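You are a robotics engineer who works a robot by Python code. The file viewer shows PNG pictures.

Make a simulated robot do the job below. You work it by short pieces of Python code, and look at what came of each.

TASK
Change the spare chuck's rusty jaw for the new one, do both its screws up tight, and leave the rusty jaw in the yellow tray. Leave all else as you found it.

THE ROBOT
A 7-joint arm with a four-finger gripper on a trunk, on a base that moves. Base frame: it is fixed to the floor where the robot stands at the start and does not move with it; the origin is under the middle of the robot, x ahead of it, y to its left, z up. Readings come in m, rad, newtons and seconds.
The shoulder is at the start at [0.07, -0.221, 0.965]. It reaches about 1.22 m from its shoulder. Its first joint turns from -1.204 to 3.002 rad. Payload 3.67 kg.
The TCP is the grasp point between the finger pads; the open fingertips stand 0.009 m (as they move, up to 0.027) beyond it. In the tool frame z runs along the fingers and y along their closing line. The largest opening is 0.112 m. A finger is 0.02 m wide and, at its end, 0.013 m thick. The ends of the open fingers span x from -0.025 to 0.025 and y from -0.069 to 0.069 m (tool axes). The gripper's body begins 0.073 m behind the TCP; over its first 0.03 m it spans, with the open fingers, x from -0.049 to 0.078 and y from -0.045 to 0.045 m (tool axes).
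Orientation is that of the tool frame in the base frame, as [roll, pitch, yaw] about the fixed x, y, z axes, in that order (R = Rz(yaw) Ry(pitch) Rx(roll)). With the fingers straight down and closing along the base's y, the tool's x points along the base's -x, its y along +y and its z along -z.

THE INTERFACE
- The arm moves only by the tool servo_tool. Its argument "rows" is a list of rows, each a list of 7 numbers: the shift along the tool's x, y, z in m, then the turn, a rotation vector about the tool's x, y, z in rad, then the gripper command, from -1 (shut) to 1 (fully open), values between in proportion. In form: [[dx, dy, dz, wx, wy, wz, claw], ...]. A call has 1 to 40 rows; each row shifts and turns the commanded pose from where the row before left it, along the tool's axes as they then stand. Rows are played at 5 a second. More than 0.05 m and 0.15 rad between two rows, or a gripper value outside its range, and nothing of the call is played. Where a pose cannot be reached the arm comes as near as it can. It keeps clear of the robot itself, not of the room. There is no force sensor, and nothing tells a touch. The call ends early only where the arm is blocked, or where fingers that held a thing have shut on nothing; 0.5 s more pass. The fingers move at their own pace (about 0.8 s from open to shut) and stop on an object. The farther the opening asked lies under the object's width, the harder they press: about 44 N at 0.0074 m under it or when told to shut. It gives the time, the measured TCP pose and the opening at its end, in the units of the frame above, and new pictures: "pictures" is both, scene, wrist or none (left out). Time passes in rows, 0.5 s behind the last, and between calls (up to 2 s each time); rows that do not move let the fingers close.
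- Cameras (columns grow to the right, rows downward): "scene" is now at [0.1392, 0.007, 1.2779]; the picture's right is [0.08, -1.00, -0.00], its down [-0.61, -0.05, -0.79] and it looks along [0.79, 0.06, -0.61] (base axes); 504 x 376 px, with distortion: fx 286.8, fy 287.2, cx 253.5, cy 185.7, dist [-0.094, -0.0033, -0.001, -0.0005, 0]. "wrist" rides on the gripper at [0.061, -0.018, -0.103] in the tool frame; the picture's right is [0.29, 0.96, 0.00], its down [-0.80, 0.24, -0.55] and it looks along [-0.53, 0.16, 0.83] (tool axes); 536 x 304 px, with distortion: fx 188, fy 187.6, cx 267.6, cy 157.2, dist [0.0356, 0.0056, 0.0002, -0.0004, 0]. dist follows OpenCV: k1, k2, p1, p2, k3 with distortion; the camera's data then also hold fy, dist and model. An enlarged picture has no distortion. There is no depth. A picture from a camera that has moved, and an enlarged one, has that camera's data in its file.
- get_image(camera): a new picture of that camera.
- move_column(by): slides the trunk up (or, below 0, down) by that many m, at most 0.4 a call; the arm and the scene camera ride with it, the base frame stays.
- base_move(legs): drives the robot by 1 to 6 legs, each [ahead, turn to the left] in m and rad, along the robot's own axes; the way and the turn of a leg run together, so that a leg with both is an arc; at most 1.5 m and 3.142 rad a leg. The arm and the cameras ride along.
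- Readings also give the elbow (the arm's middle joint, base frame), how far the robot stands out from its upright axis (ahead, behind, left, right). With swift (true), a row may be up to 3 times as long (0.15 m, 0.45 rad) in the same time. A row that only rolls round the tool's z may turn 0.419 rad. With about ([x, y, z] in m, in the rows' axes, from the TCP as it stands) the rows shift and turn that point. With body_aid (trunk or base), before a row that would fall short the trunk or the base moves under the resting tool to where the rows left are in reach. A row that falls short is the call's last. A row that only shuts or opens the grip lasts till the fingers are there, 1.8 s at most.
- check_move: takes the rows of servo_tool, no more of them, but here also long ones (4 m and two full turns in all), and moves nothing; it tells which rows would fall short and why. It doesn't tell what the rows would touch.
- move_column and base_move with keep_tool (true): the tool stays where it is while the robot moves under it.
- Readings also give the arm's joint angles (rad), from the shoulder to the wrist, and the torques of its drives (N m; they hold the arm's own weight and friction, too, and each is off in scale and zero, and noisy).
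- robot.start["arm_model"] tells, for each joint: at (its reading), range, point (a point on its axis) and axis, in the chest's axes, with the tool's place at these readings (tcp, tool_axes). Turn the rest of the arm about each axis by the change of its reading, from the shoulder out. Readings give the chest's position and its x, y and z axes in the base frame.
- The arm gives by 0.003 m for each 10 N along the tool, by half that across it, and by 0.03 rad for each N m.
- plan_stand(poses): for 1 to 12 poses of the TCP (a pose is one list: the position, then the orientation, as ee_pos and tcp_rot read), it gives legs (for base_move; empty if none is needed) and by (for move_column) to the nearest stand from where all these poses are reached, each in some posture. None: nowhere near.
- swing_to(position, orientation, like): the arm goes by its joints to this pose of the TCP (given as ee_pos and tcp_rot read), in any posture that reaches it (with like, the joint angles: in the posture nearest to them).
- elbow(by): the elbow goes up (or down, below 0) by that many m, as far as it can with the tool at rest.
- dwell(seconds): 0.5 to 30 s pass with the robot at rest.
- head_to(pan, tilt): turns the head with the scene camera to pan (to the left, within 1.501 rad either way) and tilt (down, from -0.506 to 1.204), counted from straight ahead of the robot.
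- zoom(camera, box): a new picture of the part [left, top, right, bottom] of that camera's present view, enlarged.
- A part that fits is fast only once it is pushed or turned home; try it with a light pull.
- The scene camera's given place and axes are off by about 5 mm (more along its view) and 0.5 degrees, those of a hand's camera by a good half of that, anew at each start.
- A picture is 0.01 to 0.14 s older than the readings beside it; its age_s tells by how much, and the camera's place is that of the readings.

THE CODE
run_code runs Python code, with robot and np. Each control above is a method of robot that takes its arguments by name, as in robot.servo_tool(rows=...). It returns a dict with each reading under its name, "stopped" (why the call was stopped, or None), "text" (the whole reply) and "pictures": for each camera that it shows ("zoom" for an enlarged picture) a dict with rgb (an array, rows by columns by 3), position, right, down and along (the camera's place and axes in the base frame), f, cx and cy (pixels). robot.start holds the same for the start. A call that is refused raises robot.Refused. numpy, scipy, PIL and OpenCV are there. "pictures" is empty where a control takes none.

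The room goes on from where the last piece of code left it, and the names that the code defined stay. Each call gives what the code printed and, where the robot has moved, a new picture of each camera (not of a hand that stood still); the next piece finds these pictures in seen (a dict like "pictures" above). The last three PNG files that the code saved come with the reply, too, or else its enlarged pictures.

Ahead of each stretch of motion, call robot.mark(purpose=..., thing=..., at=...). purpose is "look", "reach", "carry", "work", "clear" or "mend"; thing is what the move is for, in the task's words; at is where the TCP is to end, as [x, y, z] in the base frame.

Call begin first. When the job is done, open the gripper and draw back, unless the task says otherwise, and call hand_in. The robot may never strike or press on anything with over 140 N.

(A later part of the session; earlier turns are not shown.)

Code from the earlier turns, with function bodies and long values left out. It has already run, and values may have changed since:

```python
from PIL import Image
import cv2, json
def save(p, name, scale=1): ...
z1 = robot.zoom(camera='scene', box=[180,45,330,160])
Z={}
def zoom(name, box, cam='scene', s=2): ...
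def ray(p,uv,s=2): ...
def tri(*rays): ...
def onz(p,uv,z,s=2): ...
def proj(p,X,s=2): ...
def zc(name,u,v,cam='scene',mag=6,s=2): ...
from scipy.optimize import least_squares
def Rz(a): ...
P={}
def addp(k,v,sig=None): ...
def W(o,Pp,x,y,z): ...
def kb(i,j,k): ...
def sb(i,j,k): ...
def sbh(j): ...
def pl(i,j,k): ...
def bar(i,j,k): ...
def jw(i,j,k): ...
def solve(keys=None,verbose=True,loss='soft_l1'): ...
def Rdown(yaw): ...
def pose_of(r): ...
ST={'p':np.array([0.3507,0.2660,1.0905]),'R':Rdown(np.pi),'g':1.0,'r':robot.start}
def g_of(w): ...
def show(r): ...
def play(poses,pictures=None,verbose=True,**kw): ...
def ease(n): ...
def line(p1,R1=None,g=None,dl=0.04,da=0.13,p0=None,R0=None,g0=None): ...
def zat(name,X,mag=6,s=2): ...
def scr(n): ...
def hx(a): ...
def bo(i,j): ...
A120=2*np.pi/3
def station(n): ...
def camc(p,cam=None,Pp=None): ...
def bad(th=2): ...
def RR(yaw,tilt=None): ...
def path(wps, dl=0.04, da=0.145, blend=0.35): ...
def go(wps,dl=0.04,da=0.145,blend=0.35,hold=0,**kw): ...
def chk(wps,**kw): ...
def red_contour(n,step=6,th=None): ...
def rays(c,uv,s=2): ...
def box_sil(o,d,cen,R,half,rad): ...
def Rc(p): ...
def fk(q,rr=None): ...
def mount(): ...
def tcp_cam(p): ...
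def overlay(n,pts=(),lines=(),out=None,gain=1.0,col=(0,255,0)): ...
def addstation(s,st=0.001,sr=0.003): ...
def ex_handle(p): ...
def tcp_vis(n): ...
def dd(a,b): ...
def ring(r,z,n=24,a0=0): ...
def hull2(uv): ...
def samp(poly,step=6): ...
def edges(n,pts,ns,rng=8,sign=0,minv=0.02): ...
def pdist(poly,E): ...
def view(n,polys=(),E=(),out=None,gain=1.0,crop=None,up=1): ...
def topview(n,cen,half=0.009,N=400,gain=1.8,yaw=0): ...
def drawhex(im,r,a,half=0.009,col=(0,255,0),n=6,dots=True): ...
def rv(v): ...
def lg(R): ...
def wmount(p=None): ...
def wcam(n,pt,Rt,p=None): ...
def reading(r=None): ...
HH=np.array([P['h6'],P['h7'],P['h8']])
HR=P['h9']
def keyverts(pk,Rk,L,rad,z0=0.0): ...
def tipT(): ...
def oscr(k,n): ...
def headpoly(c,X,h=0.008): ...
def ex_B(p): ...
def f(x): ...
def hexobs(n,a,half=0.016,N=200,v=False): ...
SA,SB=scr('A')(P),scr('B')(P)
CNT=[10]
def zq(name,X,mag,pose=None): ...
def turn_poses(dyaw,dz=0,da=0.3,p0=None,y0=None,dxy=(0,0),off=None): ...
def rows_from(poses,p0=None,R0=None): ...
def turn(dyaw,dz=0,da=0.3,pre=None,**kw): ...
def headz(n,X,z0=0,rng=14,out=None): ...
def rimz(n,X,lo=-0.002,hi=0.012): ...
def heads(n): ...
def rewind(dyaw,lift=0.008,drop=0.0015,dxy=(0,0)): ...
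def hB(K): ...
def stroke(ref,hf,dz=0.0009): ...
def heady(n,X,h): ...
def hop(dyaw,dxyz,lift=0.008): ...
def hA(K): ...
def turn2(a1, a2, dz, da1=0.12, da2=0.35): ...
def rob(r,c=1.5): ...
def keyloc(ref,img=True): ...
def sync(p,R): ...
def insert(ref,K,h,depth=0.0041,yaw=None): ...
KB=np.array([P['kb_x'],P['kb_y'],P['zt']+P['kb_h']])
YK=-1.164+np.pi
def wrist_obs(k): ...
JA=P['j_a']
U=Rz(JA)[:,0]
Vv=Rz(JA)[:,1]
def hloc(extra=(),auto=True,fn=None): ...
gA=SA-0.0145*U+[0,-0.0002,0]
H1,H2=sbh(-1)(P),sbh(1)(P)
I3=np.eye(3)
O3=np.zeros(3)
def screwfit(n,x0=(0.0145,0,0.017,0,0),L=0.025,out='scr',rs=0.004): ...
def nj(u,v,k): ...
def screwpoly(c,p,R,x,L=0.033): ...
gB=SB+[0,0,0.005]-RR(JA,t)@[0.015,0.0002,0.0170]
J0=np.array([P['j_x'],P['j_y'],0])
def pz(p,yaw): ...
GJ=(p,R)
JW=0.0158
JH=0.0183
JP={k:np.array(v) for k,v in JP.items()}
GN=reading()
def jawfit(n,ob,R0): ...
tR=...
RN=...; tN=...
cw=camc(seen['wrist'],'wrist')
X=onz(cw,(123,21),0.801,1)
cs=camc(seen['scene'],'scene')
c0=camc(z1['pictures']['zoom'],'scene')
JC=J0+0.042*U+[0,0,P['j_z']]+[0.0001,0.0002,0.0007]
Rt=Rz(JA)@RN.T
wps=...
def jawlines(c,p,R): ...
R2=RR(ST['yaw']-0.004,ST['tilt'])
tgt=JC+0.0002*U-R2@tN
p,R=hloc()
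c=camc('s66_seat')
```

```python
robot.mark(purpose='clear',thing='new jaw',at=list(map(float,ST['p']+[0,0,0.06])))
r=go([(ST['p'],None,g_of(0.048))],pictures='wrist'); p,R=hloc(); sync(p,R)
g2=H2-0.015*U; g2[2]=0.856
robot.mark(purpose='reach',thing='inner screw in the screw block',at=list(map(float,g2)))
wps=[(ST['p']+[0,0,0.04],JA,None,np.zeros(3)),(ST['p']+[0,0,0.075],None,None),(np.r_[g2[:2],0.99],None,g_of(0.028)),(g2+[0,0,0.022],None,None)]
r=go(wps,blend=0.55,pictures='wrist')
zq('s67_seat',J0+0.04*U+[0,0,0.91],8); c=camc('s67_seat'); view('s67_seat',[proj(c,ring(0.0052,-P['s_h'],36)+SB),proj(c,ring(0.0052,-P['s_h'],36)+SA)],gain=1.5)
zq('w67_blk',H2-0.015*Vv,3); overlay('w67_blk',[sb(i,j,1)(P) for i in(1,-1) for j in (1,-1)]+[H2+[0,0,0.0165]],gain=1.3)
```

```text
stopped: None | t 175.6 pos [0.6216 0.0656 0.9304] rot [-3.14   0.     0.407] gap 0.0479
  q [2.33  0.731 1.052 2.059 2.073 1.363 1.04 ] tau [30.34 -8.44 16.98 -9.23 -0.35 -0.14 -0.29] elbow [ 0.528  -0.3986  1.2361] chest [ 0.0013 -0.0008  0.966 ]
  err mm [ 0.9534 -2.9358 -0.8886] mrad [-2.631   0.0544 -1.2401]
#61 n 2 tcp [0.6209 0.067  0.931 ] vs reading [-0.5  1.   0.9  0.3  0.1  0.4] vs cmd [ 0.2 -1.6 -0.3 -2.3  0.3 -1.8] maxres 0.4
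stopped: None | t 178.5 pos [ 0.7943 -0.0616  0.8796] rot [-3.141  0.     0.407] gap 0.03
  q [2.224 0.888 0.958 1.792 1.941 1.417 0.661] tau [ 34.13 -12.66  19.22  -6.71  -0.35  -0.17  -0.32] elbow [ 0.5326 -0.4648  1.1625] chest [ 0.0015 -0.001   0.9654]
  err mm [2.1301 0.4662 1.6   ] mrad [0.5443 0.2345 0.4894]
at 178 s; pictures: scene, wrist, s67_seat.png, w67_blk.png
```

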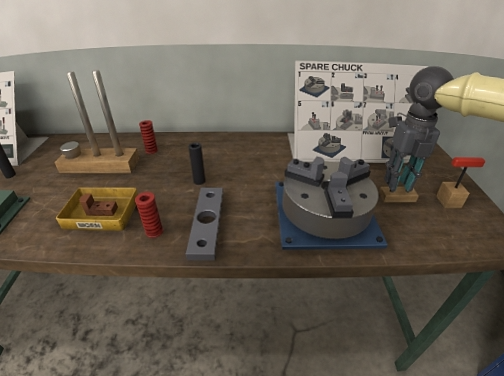

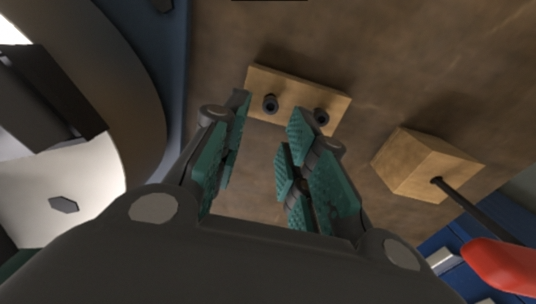

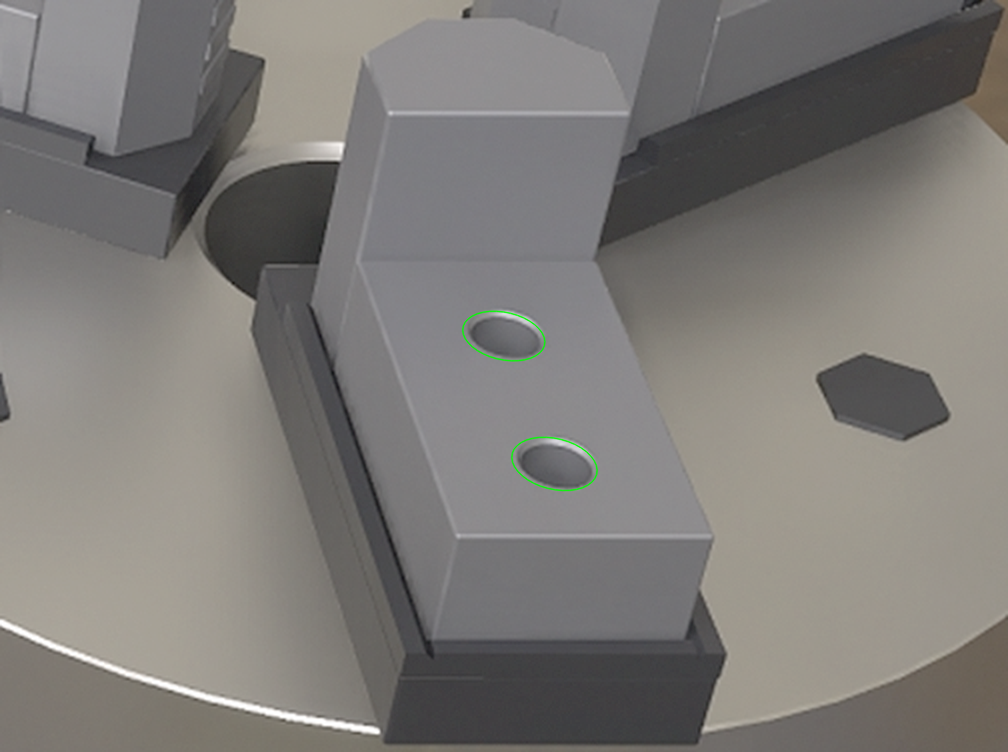

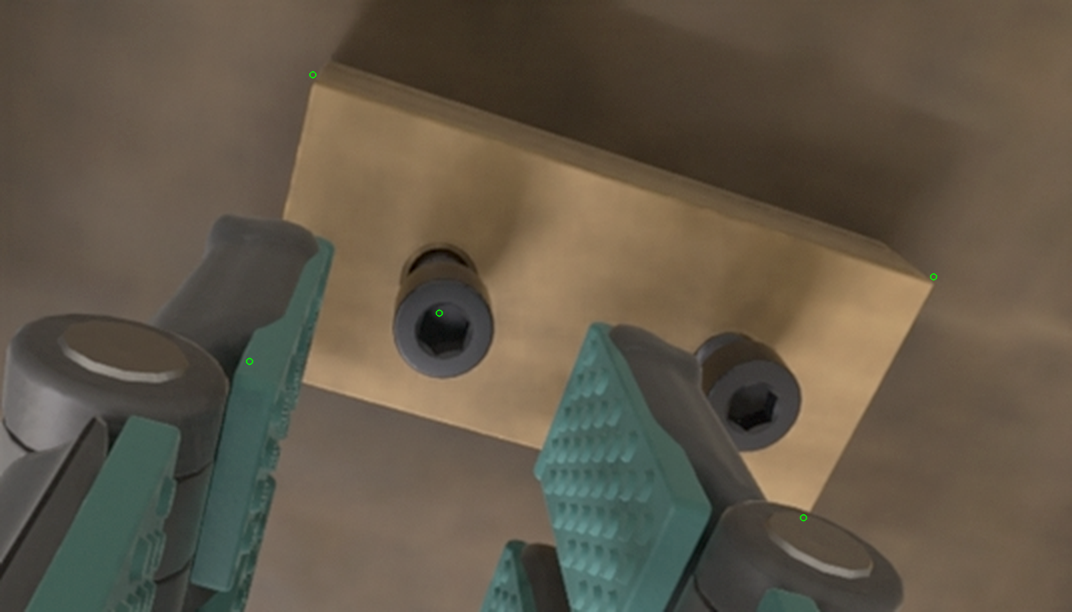

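```python
p,R=hloc([('w67_blk',(314,82),sb(1,1,1)(P)),('w67_blk',(934,285),sb(1,-1,1)(P))],auto=False); sync(p,R)
c=wcam('w67_blk',p,R)
HB,e=tri(ray(c,(443,328)),ray(camc('s57_blk'),(369,360))); HA,e2=tri(ray(c,(752,406)),ray(camc('s57_blk'),(637,302)))
print((HB-H2)*1000,e,(HA-H1)*1000,e2)
def pick_screw(Hh,name):
    t=ST['tilt']*0.5; g=Hh-RR(JA,t)@[0.015,0.0002,0.0175]
    r=go([(g,JA,g_of(0.019),t)],dl=0.008,pictures='wrist',verbose=False)
    print(dd(reading(),(ST['p'],ST['R'])))
    r=go([(ST['p'],None,g_of(0.006))],hold=1,pictures='wrist')
    p,R=reading(); hb=R.T@(Hh-(p+ST['p'])/2); print(hb*1000)
    if r['finger_gap']<0.011: return None
    return hb
hb=pick_screw(HB,'inner')
if hb is not None:
    robot.mark(purpose='carry',thing='inner screw to the new jaw',at=list(map(float,gB)))
    r=go([(ST['p']+[0,0,0.035],None,None)],dl=0.012,pictures='wrist')
    p,R=reading(); sync(p,R); zq('w68_scr',p+R@[0.014,0,0.03],7)
    XS,TS=screwfit('w68_scr',(hb[0],0.0002,hb[2],0,0),L=0.032)
```

```text
#62 n 2 tcp [ 0.7922 -0.0621  0.8795] vs reading [-0.7  0.1 -0.2  0.1  0.2  0.3] vs cmd [ 0.1 -0.   1.5  0.8  0.6  0.1] maxres 0.5
[-0.1016 -0.5661 17.9732] [0.01, 0.01] [ 0.916   1.3733 18.0351] [0.14, 0.14]
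[ 0.2  0.2 -0.5  0.6  1.6  1.2]
stopped: None | t 180.6 pos [ 0.7917 -0.0615  0.8573] rot [3.135 0.    0.407] gap 0.0132
  q [2.204 0.888 0.942 1.805 1.918 1.389 0.672] tau [ 33.6  -12.68  18.5   -6.55  -0.34  -0.09  -0.3 ] elbow [ 0.537  -0.4602  1.1559] chest [ 0.0014 -0.0008  0.9654]
  err mm [-0.2941  0.9557 -0.262 ] mrad [-6.4576 -2.8894  0.4897]
[14.9899  0.3707 17.2881]
stopped: None | t 181.7 pos [ 0.7908 -0.0613  0.8923] rot [3.137 0.    0.407] gap 0.0132
  q [2.243 0.883 0.956 1.789 1.953 1.433 0.661] tau [ 33.6  -13.39  18.96  -7.4   -0.24  -0.04  -0.38] elbow [ 0.5309 -0.4605  1.1693] chest [ 0.0015 -0.001   0.9653]
  err mm [-1.1941  1.1557 -0.262 ] mrad [-4.6208 -2.0982  0.4896]
head [14.0897  0.0076 17.6024] tilt [ 6.2257 24.2749] tip [14.8664 -0.1916 49.5924] rms 1.17
at 182 s; pictures: scene, wrist, scr.png
```

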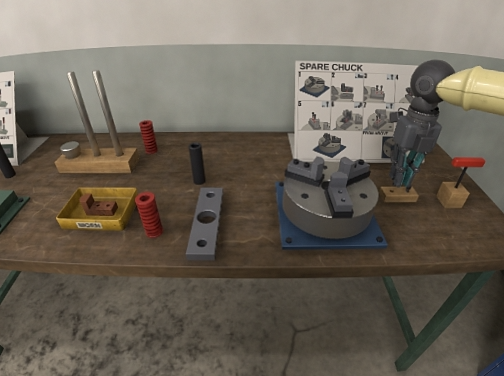

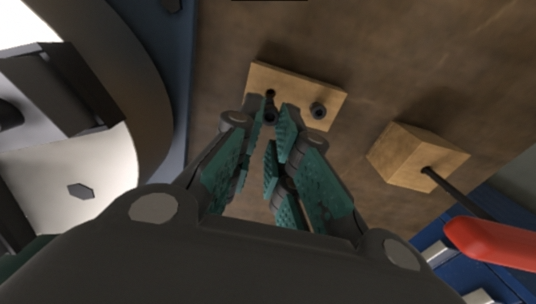

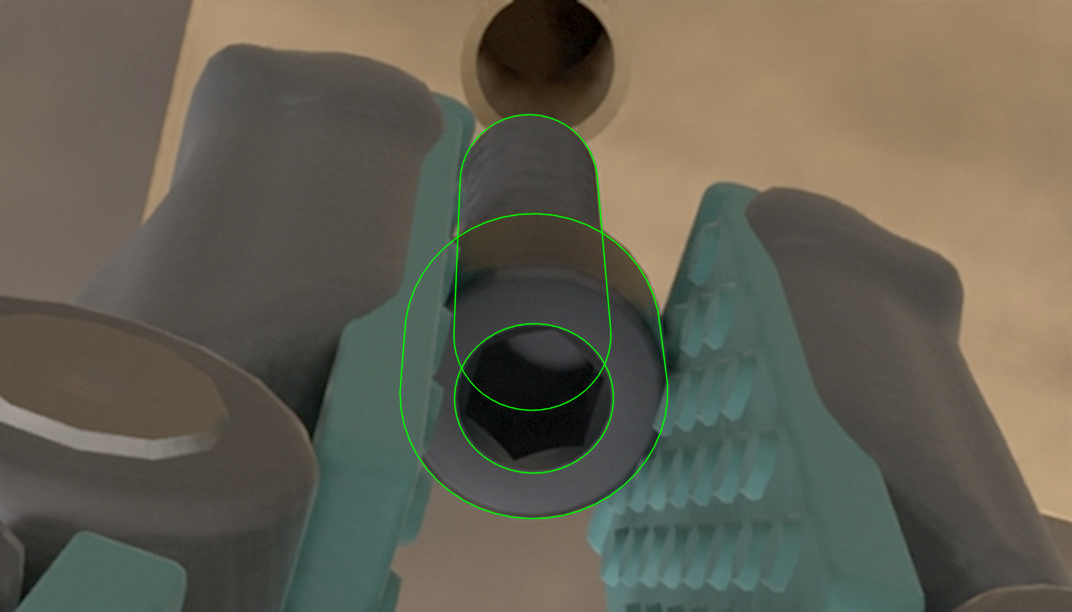

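```python
def carry_screw(S_):
    hole=S_-[0,0,P['s_h']]
    t=-Rdown(JA)@np.array([XS[3],XS[4]-0.005,0])*0.8
    tgt=hole+[0,0,0.007]-RR(JA,t)@TS
    wps=[(np.r_[ST['p'][:2],1.005],JA,None,np.zeros(3)),(np.r_[tgt[:2]-0.004*U[:2],1.012],None,None,t),(tgt,None,None)]
    r=go(wps,dl=0.035,blend=0.5,pictures='wrist')
    p,R=hloc(); sync(p,R); e=p+R@TS-hole; print('tip-hole',Rz(-JA)@e*1000,'axis',(R@rv([XS[3],XS[4],0]))[:2,2]*1000)
    k=CNT[0]
    n=f's{k}_ins'; zq(n,hole+[0,0,0.01],10); c=camc(n); view(n,[screwpoly(c,p,R,XS,0.032),proj(c,ring(0.0052,0,36)+hole)],gain=1.5)
    n=f'w{k}_ins'; zq(n,hole+[0,0,0.01],7); c=wcam(n,p,R); view(n,[screwpoly(c,p,R,XS,0.0326),proj(c,ring(0.0052,0,36)+hole)],gain=1.3)
    return hole
hole=carry_screw(SB)
```

```text
stopped: None | t 184.7 pos [0.6074 0.0611 0.9718] rot [3.138 0.01  0.407] gap 0.0132
  q [2.382 0.735 1.079 2.049 2.14  1.421 1.031] tau [ 29.13  -8.31  16.6  -10.01  -0.27  -0.12  -0.39] elbow [ 0.5168 -0.4029  1.2484] chest [-0.0002 -0.0002  0.9653]
  err mm [ 1.3871 -1.2438 -0.8849] mrad [ 3.4191 -4.4285  0.5101]
#63 n 2 tcp [0.6075 0.0626 0.9724] vs reading [-0.3  1.1  0.1  0.4  0.1  0.2] vs cmd [ 1.4  0.3 -0.3  4.2 -3.6  0.1] maxres 0.2
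tip-hole [ 1.6801 -0.1915  6.8063] axis [11.2565  8.8373]
at 185 s; pictures: scene, wrist, s63_ins.png, w63_ins.png
```

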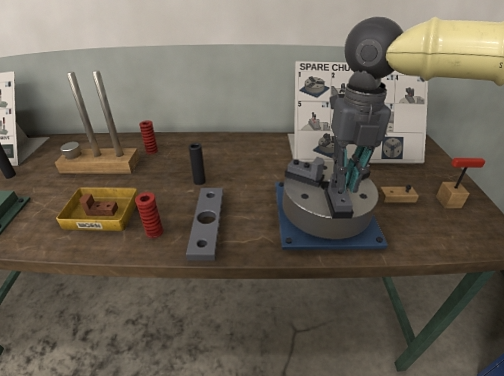

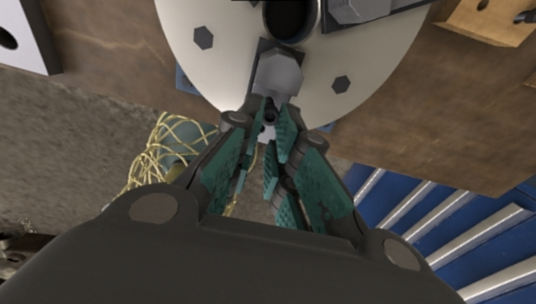

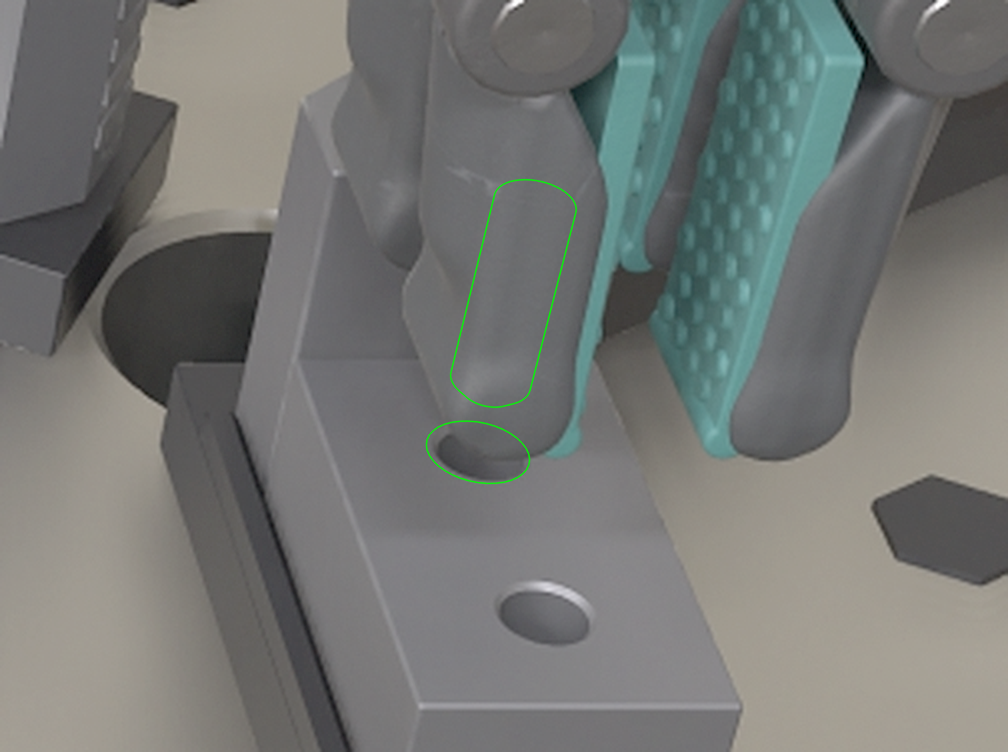

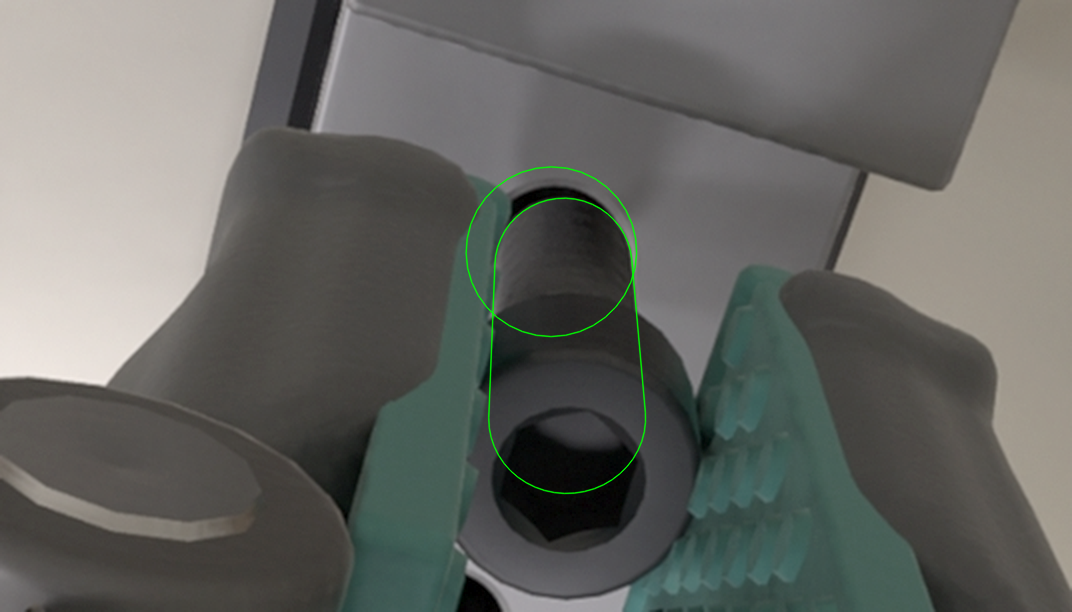

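```python
def put_screw(S_,hole):
    tgt=hole-0.0002*U-ST['R']@TS
    r=go([(tgt+[0,0,0.003],None,None),(tgt+[0,0,-0.0186],None,None)],dl=0.004,blend=0.3,pictures='wrist')
    p,R=hloc(); k=CNT[0]; n=f'w{k}_in'; zq(n,S_+[0,0,0.005],6); c=wcam(n,p,R)
    print('head-seat',Rz(-JA)@(p+R@XS[:3]-S_)*1000)
    view(n,[proj(c,ring(0.0065,0.005,36)+S_),proj(c,ring(0.00385,0,36)+p+R@XS[:3])],gain=1.5)
put_screw(SB,hole)
```

```text
stopped: None | t 186.7 pos [0.6067 0.0621 0.9472] rot [-3.14   0.009  0.408] gap 0.0132
  q [2.363 0.74  1.059 2.079 2.108 1.381 1.045] tau [29.44 -6.94 15.56 -9.41 -0.45  1.35 -0.3 ] elbow [ 0.5203 -0.4056  1.2399] chest [-0.0001  0.0001  0.9652]
  err mm [1.0505 0.0447 0.1859] mrad [4.3837 0.3221 1.4003]
#64 n 2 tcp [0.6056 0.062  0.9474] vs reading [-0.6 -0.4  0.1 -0.1  0.1  0.2] vs cmd [-0.  -0.1  0.4  4.7  0.6  1.9] maxres 0.2
head-seat [-0.6525 -0.0702  5.4578]
at 187 s; pictures: scene, wrist, w64_in.png
```

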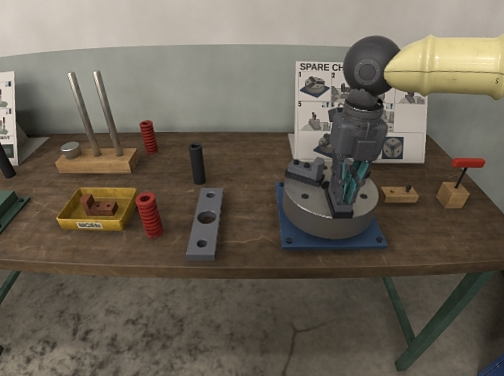

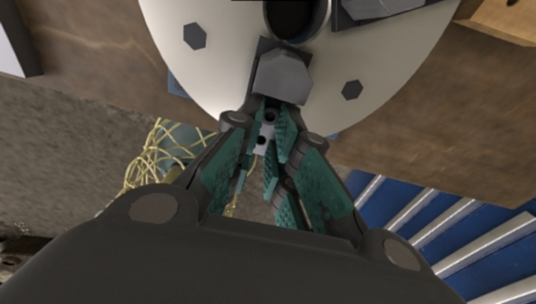

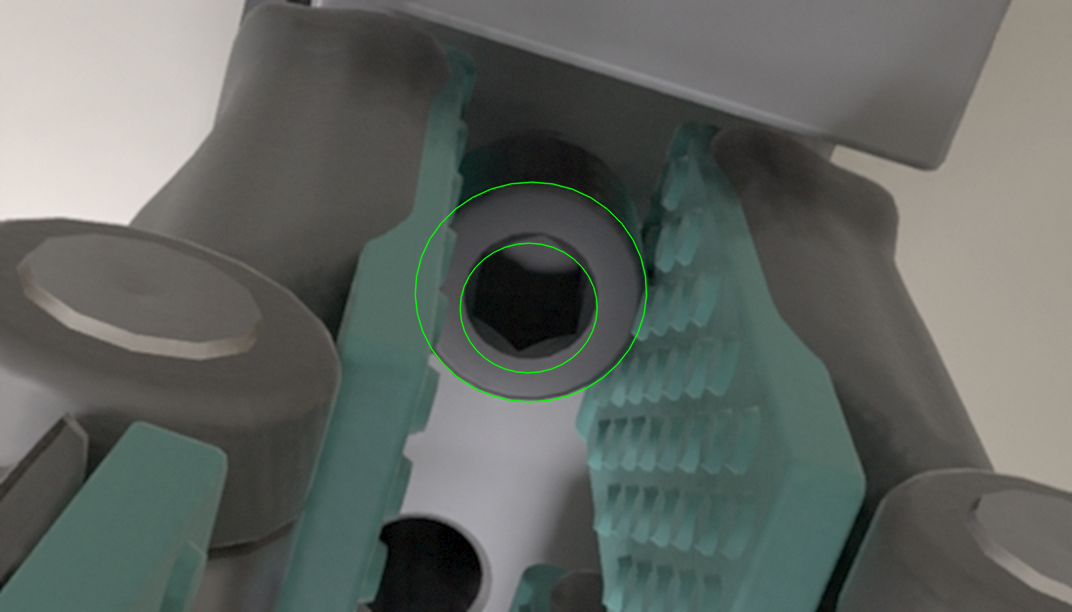

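```python
robot.mark(purpose='clear',thing='inner screw',at=list(map(float,ST['p']+[0,0,0.05])))
r=go([(ST['p'],None,g_of(0.026))],pictures='wrist',verbose=False); p,R=hloc(); sync(p,R)
g1=HA-0.015*U+[0,0,0.0175]
robot.mark(purpose='reach',thing='outer screw in the screw block',at=list(map(float,g1)))
wps=[(ST['p']+[0,0,0.03],JA,None),(ST['p']+[0,0,0.06],None,None,np.zeros(3)),(np.r_[g1[:2],0.975],None,g_of(0.027)),(g1+[0,0,0.02],None,None)]
r=go(wps,blend=0.55,pictures='wrist')
zq('s69_seat',SB+[0,0,-0.005],12); c=camc('s69_seat'); view('s69_seat',[headpoly(c,SB+[0,0,0.005]),proj(c,ring(0.0052,-P['s_h'],36)+SA)],gain=1.5)
zq('w69_blk',H1+0.015*Vv,3); overlay('w69_blk',[sb(i,j,1)(P) for i in(1,-1) for j in (1,-1)]+[HA],gain=1.3)
```

```text
#65 n 2 tcp [0.6059 0.0611 0.9465] vs reading [ 0.4 -0.2  0.2  0.  -0.1  0.5] vs cmd [ 0.2 -1.  -0.5  1.1  4.3  2.1] maxres 0.2
stopped: None | t 190.6 pos [ 0.8103 -0.102   0.8784] rot [ 3.139 -0.002  0.399] gap 0.0257
  q [2.236 0.935 0.934 1.765 1.925 1.433 0.599] tau [ 33.29 -15.36  19.32  -6.43  -0.38  -0.16  -0.34] elbow [ 0.5222 -0.4828  1.1537] chest [ 0.0001 -0.0003  0.965 ]
  err mm [-0.0356 -1.1321  0.7777] mrad [-1.6013 -2.8562 -7.5132]
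at 191 s; pictures: scene, wrist, s69_seat.png, w69_blk.png
```

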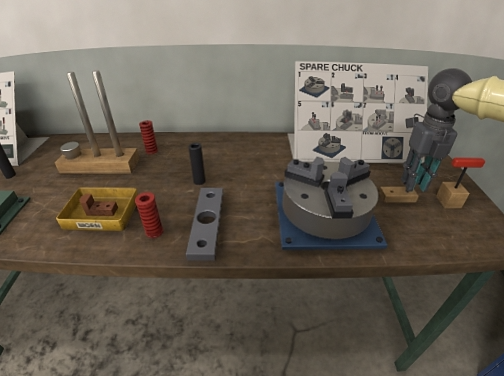

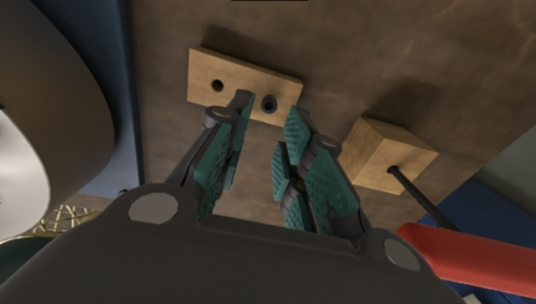

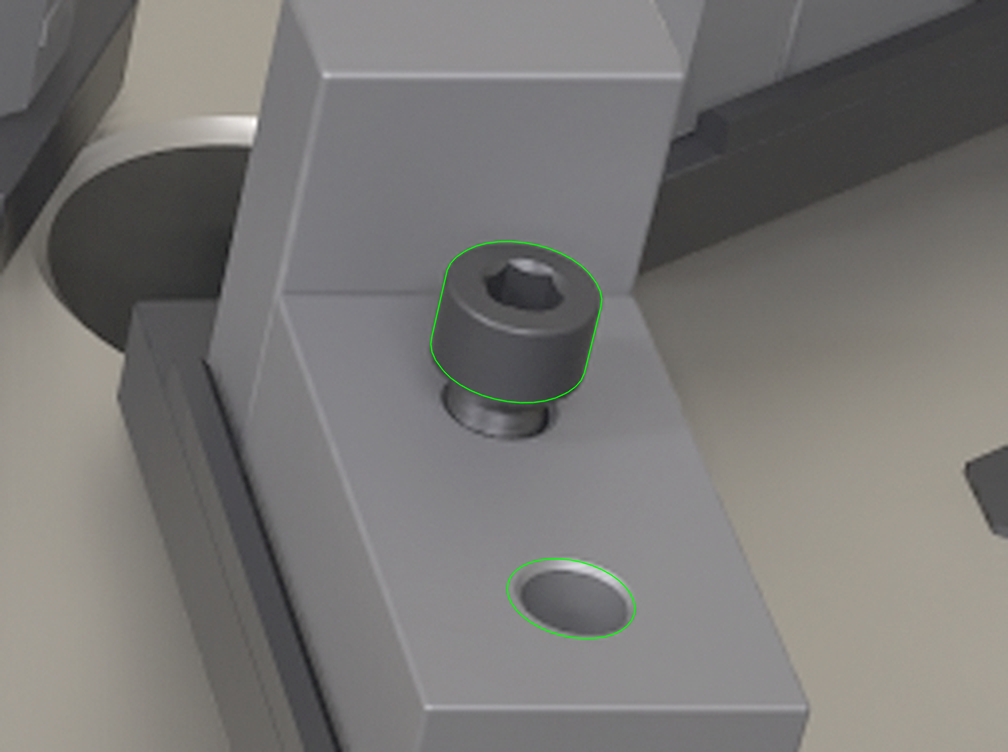

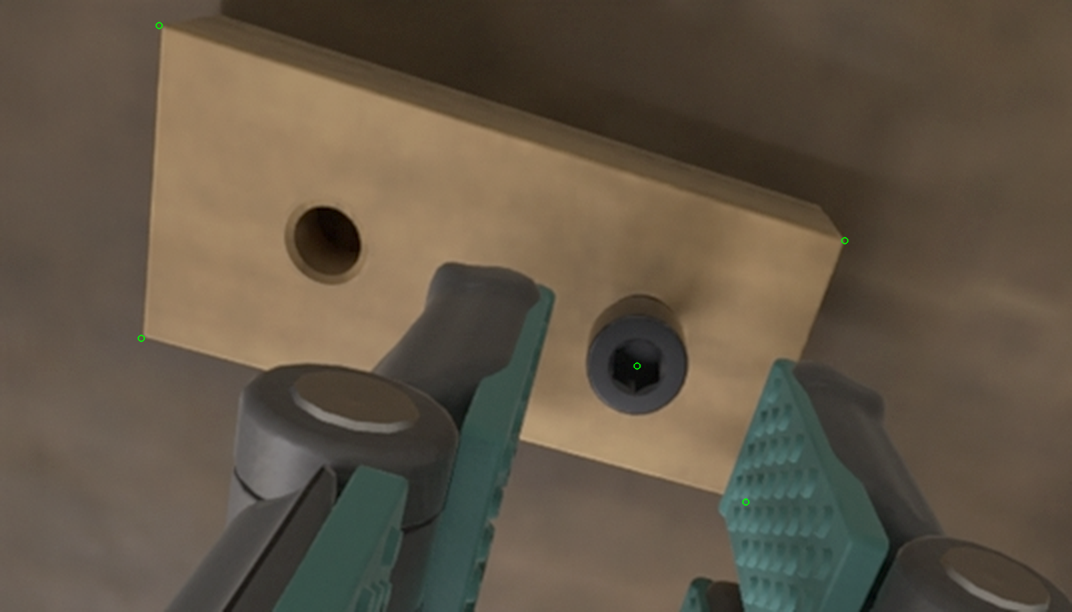

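```python
p,R=hloc([('w69_blk',(162,26),sb(1,1,1)(P)),('w69_blk',(144,337),sb(-1,1,1)(P)),('w69_blk',(844,239),sb(1,-1,1)(P)),('w69_blk',(326,241.5),H2,1)],auto=False); sync(p,R)
hb=pick_screw(HA-0.0006*Vv,'outer')
if hb is not None:
    robot.mark(purpose='carry',thing='outer screw to the new jaw',at=list(map(float,gA)))
    r=go([(ST['p']+[0,0,0.035]+0.001*U,None,None)],dl=0.012,pictures='wrist')
    p,R=reading(); sync(p,R); zq('w70_scr',p+R@[0.014,0,0.03],7)
    XS,TS=screwfit('w70_scr',(hb[0],0.0002,hb[2],0,-0.03),L=0.0325)
```

```text
#66 n 4 tcp [ 0.8102 -0.1015  0.8788] vs reading [-0.1  0.3  0.6  0.1  0.  -0.2] vs cmd [-0.2 -0.7  1.2 -1.8 -2.9 -7.9] maxres 0.8
[-0.6 -1.2 -1.1 -0.6  0.7  4.1]
stopped: None | t 192.6 pos [ 0.8103 -0.1029  0.8562] rot [3.139 0.001 0.412] gap 0.0127
  q [2.215 0.939 0.922 1.773 1.909 1.405 0.593] tau [ 33.   -15.05  19.25  -6.5   -0.31  -0.63  -0.4 ] elbow [ 0.5271 -0.4819  1.1477] chest [-0.0001 -0.0005  0.965 ]
  err mm [-0.1689 -1.6802 -1.4076] mrad [-1.8935  1.3123  5.4887]
[15.4914 -0.2563 16.9719]
stopped: None | t 194.3 pos [ 0.8125 -0.1004  0.8926] rot [3.141 0.    0.412] gap 0.0127
  q [2.241 0.932 0.955 1.749 1.936 1.459 0.583] tau [ 33.04 -14.81  19.17  -6.54  -0.4   -0.14  -0.3 ] elbow [ 0.5212 -0.4796  1.1558] chest [ 0.001  -0.0007  0.9661]
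  err mm [ 1.1126  0.4244 -0.0076] mrad [0.3392 1.1908 5.4891]
head [15.8125 -0.0839 17.3353] tilt [ 10.7964 -43.2773] tip [14.4065 -0.4346 49.803 ] rms 1.4
at 194 s; pictures: scene, wrist, scr.png
```

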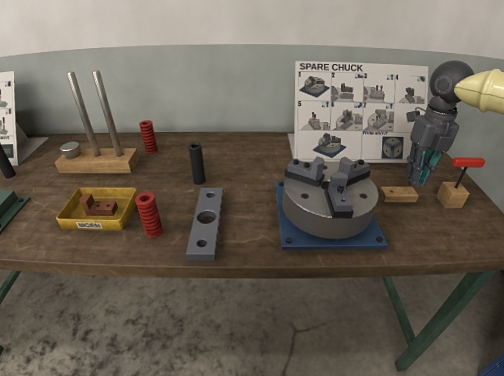

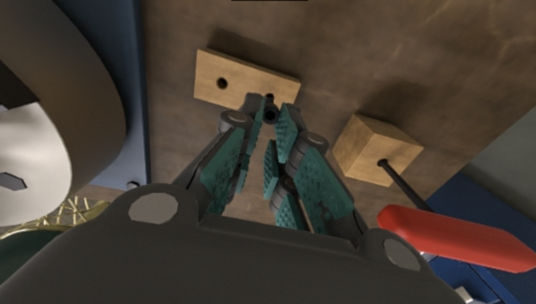

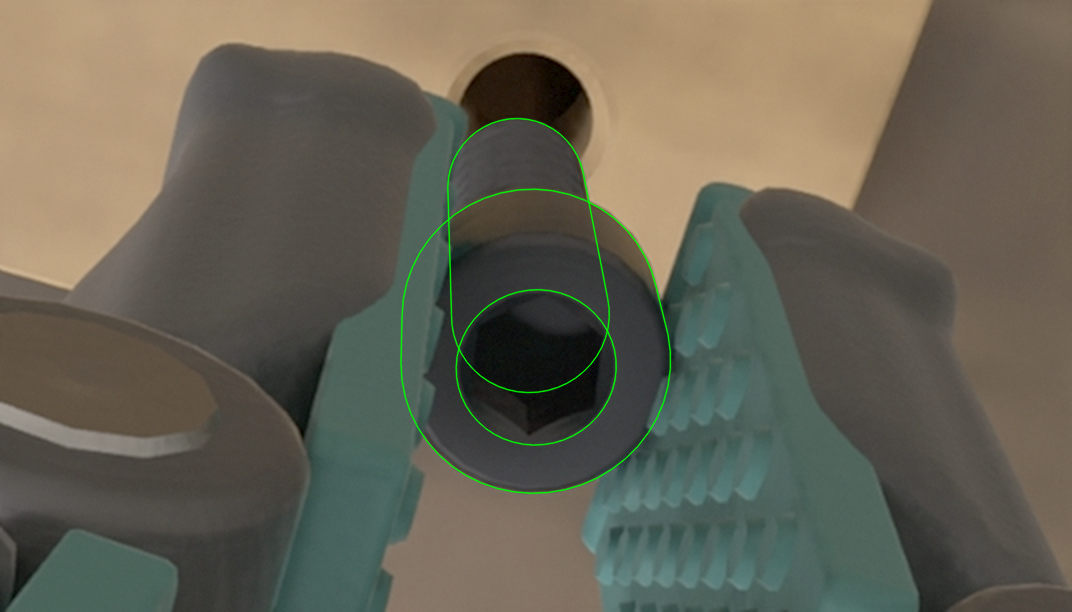

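```python
TS=TS-[0,0,0.0004]
hole=carry_screw(SA)
```

```text
stopped: None | t 197.6 pos [0.579  0.0501 0.9697] rot [ 3.136 -0.037  0.412] gap 0.0127
  q [2.417 0.771 1.084 2.143 2.105 1.396 1.089] tau [ 27.65  -9.51  16.16 -10.15  -0.32  -0.2   -0.38] elbow [ 0.5003 -0.4249  1.2477] chest [ 0.0005 -0.0005  0.9664]
  err mm [-1.2608 -1.087  -1.9807] mrad [2.1496 2.6999 5.4377]
#67 n 1 tcp [0.5789 0.0495 0.9704] vs reading [ 0.4 -0.3  0.2 -0.1 -0.2 -0.1] vs cmd [-1.3 -1.6 -1.3  1.2  2.5  3.8] maxres 0.1
tip-hole [-1.9755 -0.8091  5.6428] axis [-7.6296  1.3395]
at 198 s; pictures: scene, wrist, s67_ins.png, w67_ins.png
```

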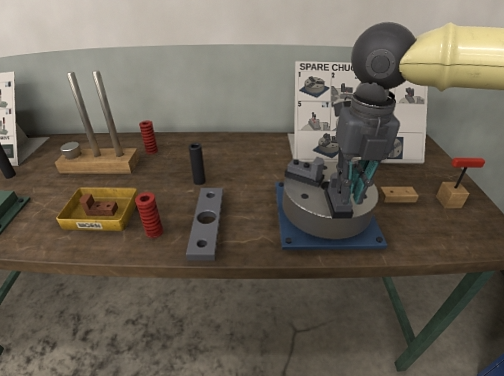

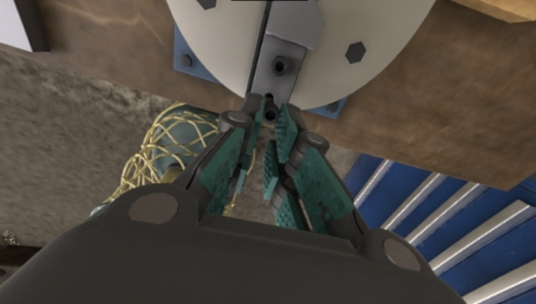

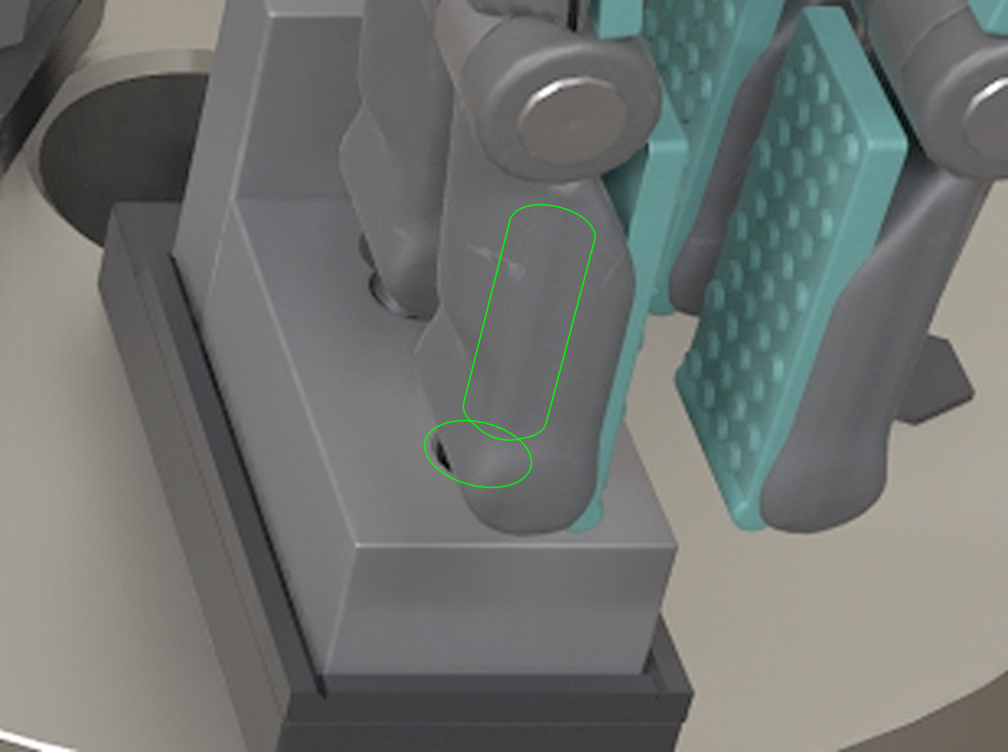

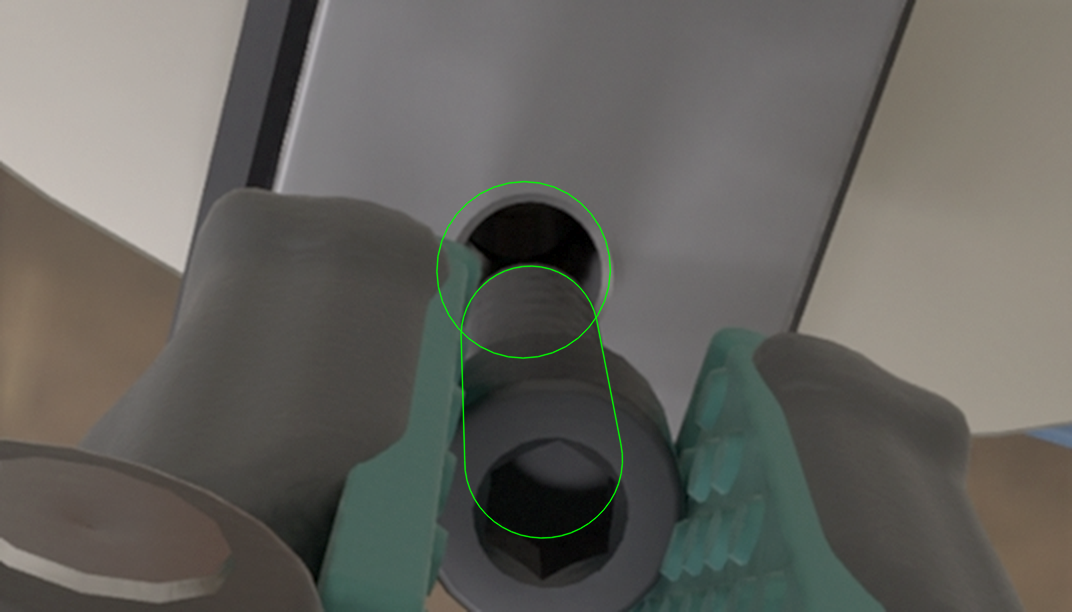

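```python
put_screw(SA,hole-0.0002*Vv-0.0001*U)
```

```text
stopped: None | t 199.8 pos [0.5797 0.0515 0.948 ] rot [ 3.134 -0.037  0.412] gap 0.0127
  q [2.395 0.766 1.063 2.161 2.072 1.363 1.105] tau [ 27.17 -10.71  16.18 -10.94  -0.86  -1.17  -0.42] elbow [ 0.5082 -0.421   1.2444] chest [ 0.0004 -0.0005  0.9664]
  err mm [-0.5112  0.7318  1.8901] mrad [-0.9025 -0.5952  1.5452]
#68 n 1 tcp [0.5801 0.0513 0.947 ] vs reading [ 0.3 -0.   0.1 -0.  -0.1  0. ] vs cmd [-0.1  0.5  0.9 -3.1 -1.3  0.4] maxres 0.1
head-seat [0.0257 0.1231 6.0017]
at 200 s; pictures: scene, wrist, w68_in.png
```

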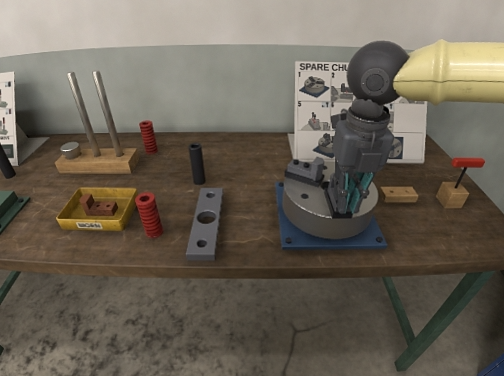

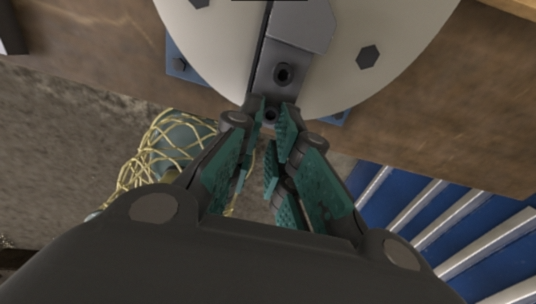

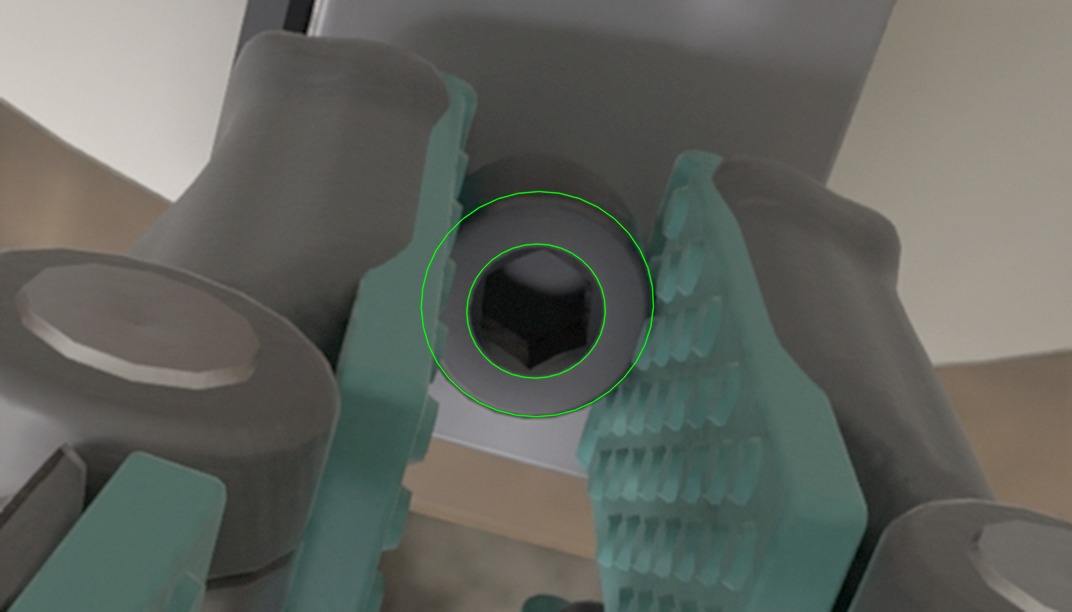

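```python
robot.mark(purpose='clear',thing='outer screw',at=list(map(float,ST['p']+[0,0,0.035])))
r=go([(ST['p'],None,g_of(0.028))],pictures='wrist',verbose=False); sync(*reading())
r=go([(ST['p']+[0,0,0.035],None,g_of(0.04),np.zeros(3))],dl=0.02,pictures='wrist')
p,R=hloc(); sync(p,R)
zq('w71_scr',(SA+SB)/2+[0,0,0.005],5); zq('s71_scr',(SA+SB)/2,12)
def topv(n,c,cen,half=0.009,N=400,gain=2.5):
    g=(np.arange(N)+.5)/N*2*half-half; X,Y=np.meshgrid(g,-g)
    uv=proj(c,np.stack([X,Y,0*X],-1).reshape(-1,3)+cen,1).reshape(N,N,2).astype(np.float32)
    return np.clip(cv2.remap(Z[n]['rgb'],uv[...,0],uv[...,1],cv2.INTER_CUBIC).astype(float)*gain,0,255).astype(np.uint8)
c=wcam('w71_scr',p,R)
Image.fromarray(np.hstack([drawhex(drawhex(topv('w71_scr',c,S_+[0,0,0.005],N=500),0.0037,JA+a),0.0065,0,n=24) for S_,a in ((SA,0.17),(SB,0))])).save('top.png')
c=camc('s71_scr'); view('s71_scr',[headpoly(c,SA+[0,0,0.005]),headpoly(c,SB+[0,0,0.005])],gain=1.5)
zq('s71_key',KB+[0,0,0.04],6); view('s71_key');
```

```text
stopped: None | t 202.2 pos [0.5797 0.0523 0.9809] rot [ 3.141 -0.003  0.41 ] gap 0.04
  q [2.424 0.761 1.087 2.115 2.152 1.419 1.066] tau [ 27.2   -9.43  15.7  -10.08  -0.42  -0.04  -0.33] elbow [ 0.5043 -0.421   1.2553] chest [ 0.0005 -0.0003  0.9664]
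  err mm [0.6012 0.7306 0.2393] mrad [ 0.653  -2.9874 -0.4973]
#69 n 1 tcp [0.5789 0.0517 0.9812] vs reading [-0.2 -0.2  0.  -0.1  0.  -0.1] vs cmd [-0.2  0.1  0.6  0.5 -4.3 -0.7] maxres 0.1
at 202 s; pictures: scene, wrist, top.png, s71_scr.png, s71_key.png
```

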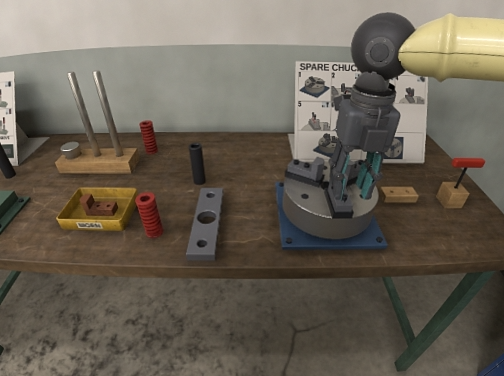

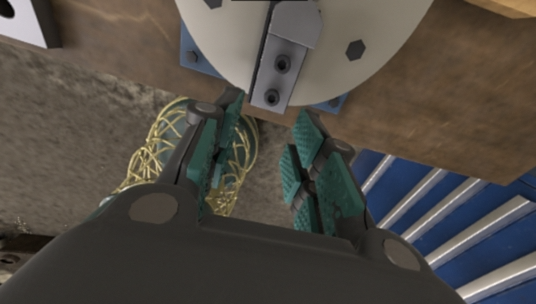

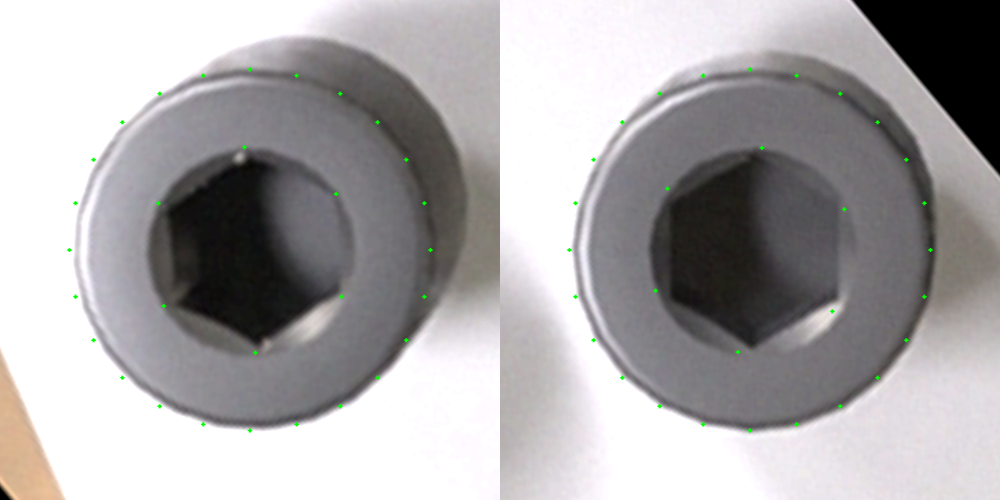

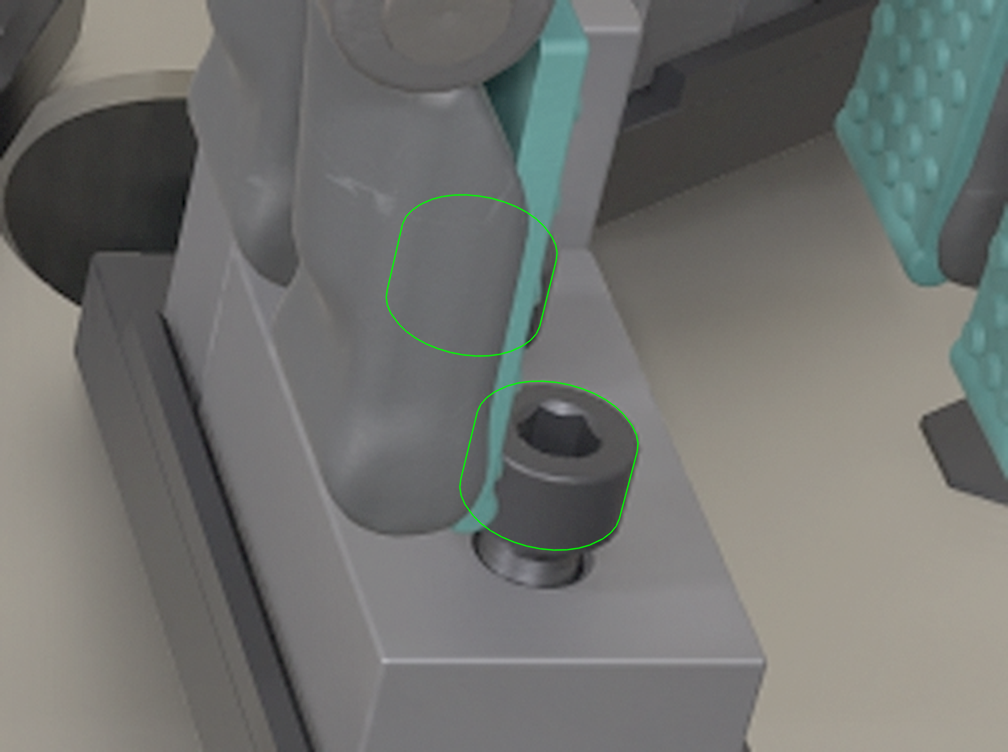

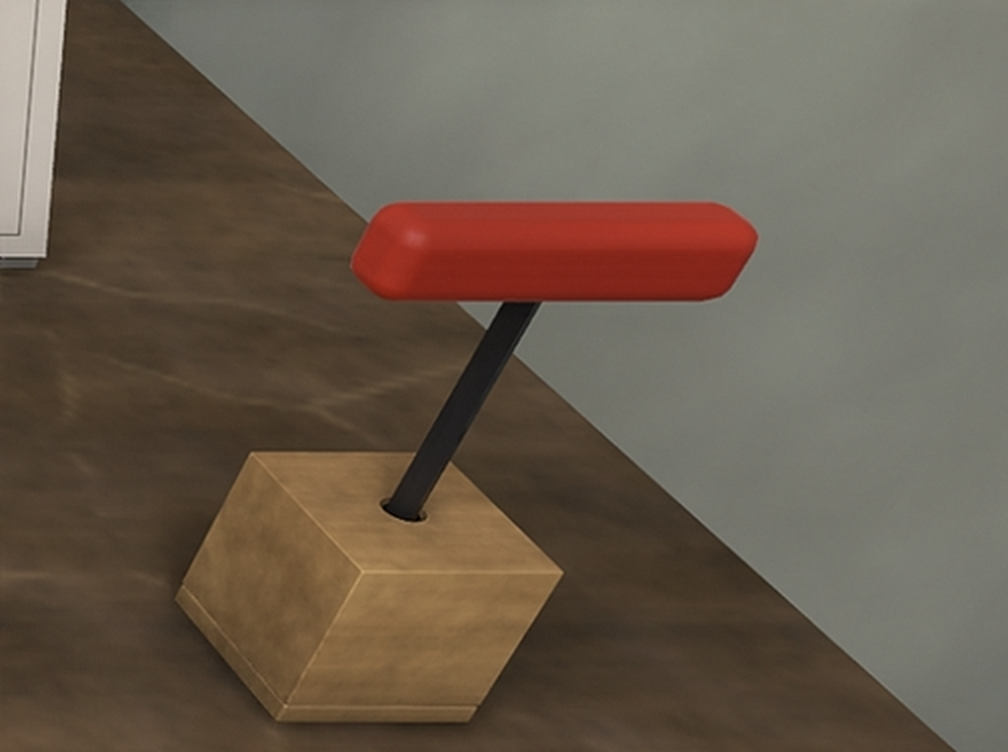

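```python
aA,aB=0.625,0.525
gK=np.array([0.8512,-0.2123,0.9392])
robot.mark(purpose='reach',thing='T-handle hex key',at=list(map(float,gK)))
wps=[(ST['p']+[0.02,-0.02,0.035],JA+0.15,None,np.zeros(3)),(gK+[0,0,0.085],YK,g_of(0.05)),(gK+[0,0,0.03],None,None)]
chk(wps)
r=go(wps,blend=0.55,pictures='wrist')
p,R=reading(); sync(p,R)
zq('w72_key',gK-[0,0,0.012],2.2)
RS=[rays(camc(n),red_contour(n,8)) for n in ['s44_key','s71_key']]
def fk_(x): return np.concatenate([box_sil(o,d,x[:3],Rz(x[3])@rv([x[4],x[5],0]),HH,HR)/0.0003 for o,d in RS]+[[(x[2]-0.9271)/0.0001,x[4]/0.02,x[5]/0.02]])
s=least_squares(fk_,[.851,-.2123,.927,YK,0,0],x_scale=1e-3,loss='soft_l1'); print('scene',s.x); KS=s.x
o,d=rays(wcam('w72_key',p,R),red_contour('w72_key',8))
s=least_squares(lambda x:box_sil(o,d,x[:3],Rz(x[3])@rv([KS[4],KS[5],0]),HH,HR)/0.0003,KS[:4],x_scale=1e-3,loss='soft_l1'); print('wrist',s.x,R.T@(s.x[:3]-p)*1000); KW=s.x
overlay('w72_key',[kb(i,j,1)(P) for i in(1,-1) for j in (1,-1)])
```

```text
15 every row is in reach
stopped: None | t 205.8 pos [ 0.8541 -0.2137  0.968 ] rot [-3.14   0.001  1.975] gap 0.05
  q [ 2.196  1.063  1.147  1.593  1.864  1.698 -1.171] tau [ 31.95 -18.51  19.81  -5.38  -0.24  -0.01  -0.34] elbow [ 0.5015 -0.5313  1.1197] chest [ 0.0007 -0.0007  0.9659]
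  err mm [ 2.9 -1.4 -1.2] mrad [-1.5472  1.069  -2.5934]
scene [ 0.8507 -0.2121  0.9272  1.9834 -0.0013  0.    ]
wrist [ 0.8524 -0.2133  0.9277  1.9814] [ 0.7403 -1.0907 40.477 ]
at 206 s; pictures: scene, wrist, w72_key.png
```

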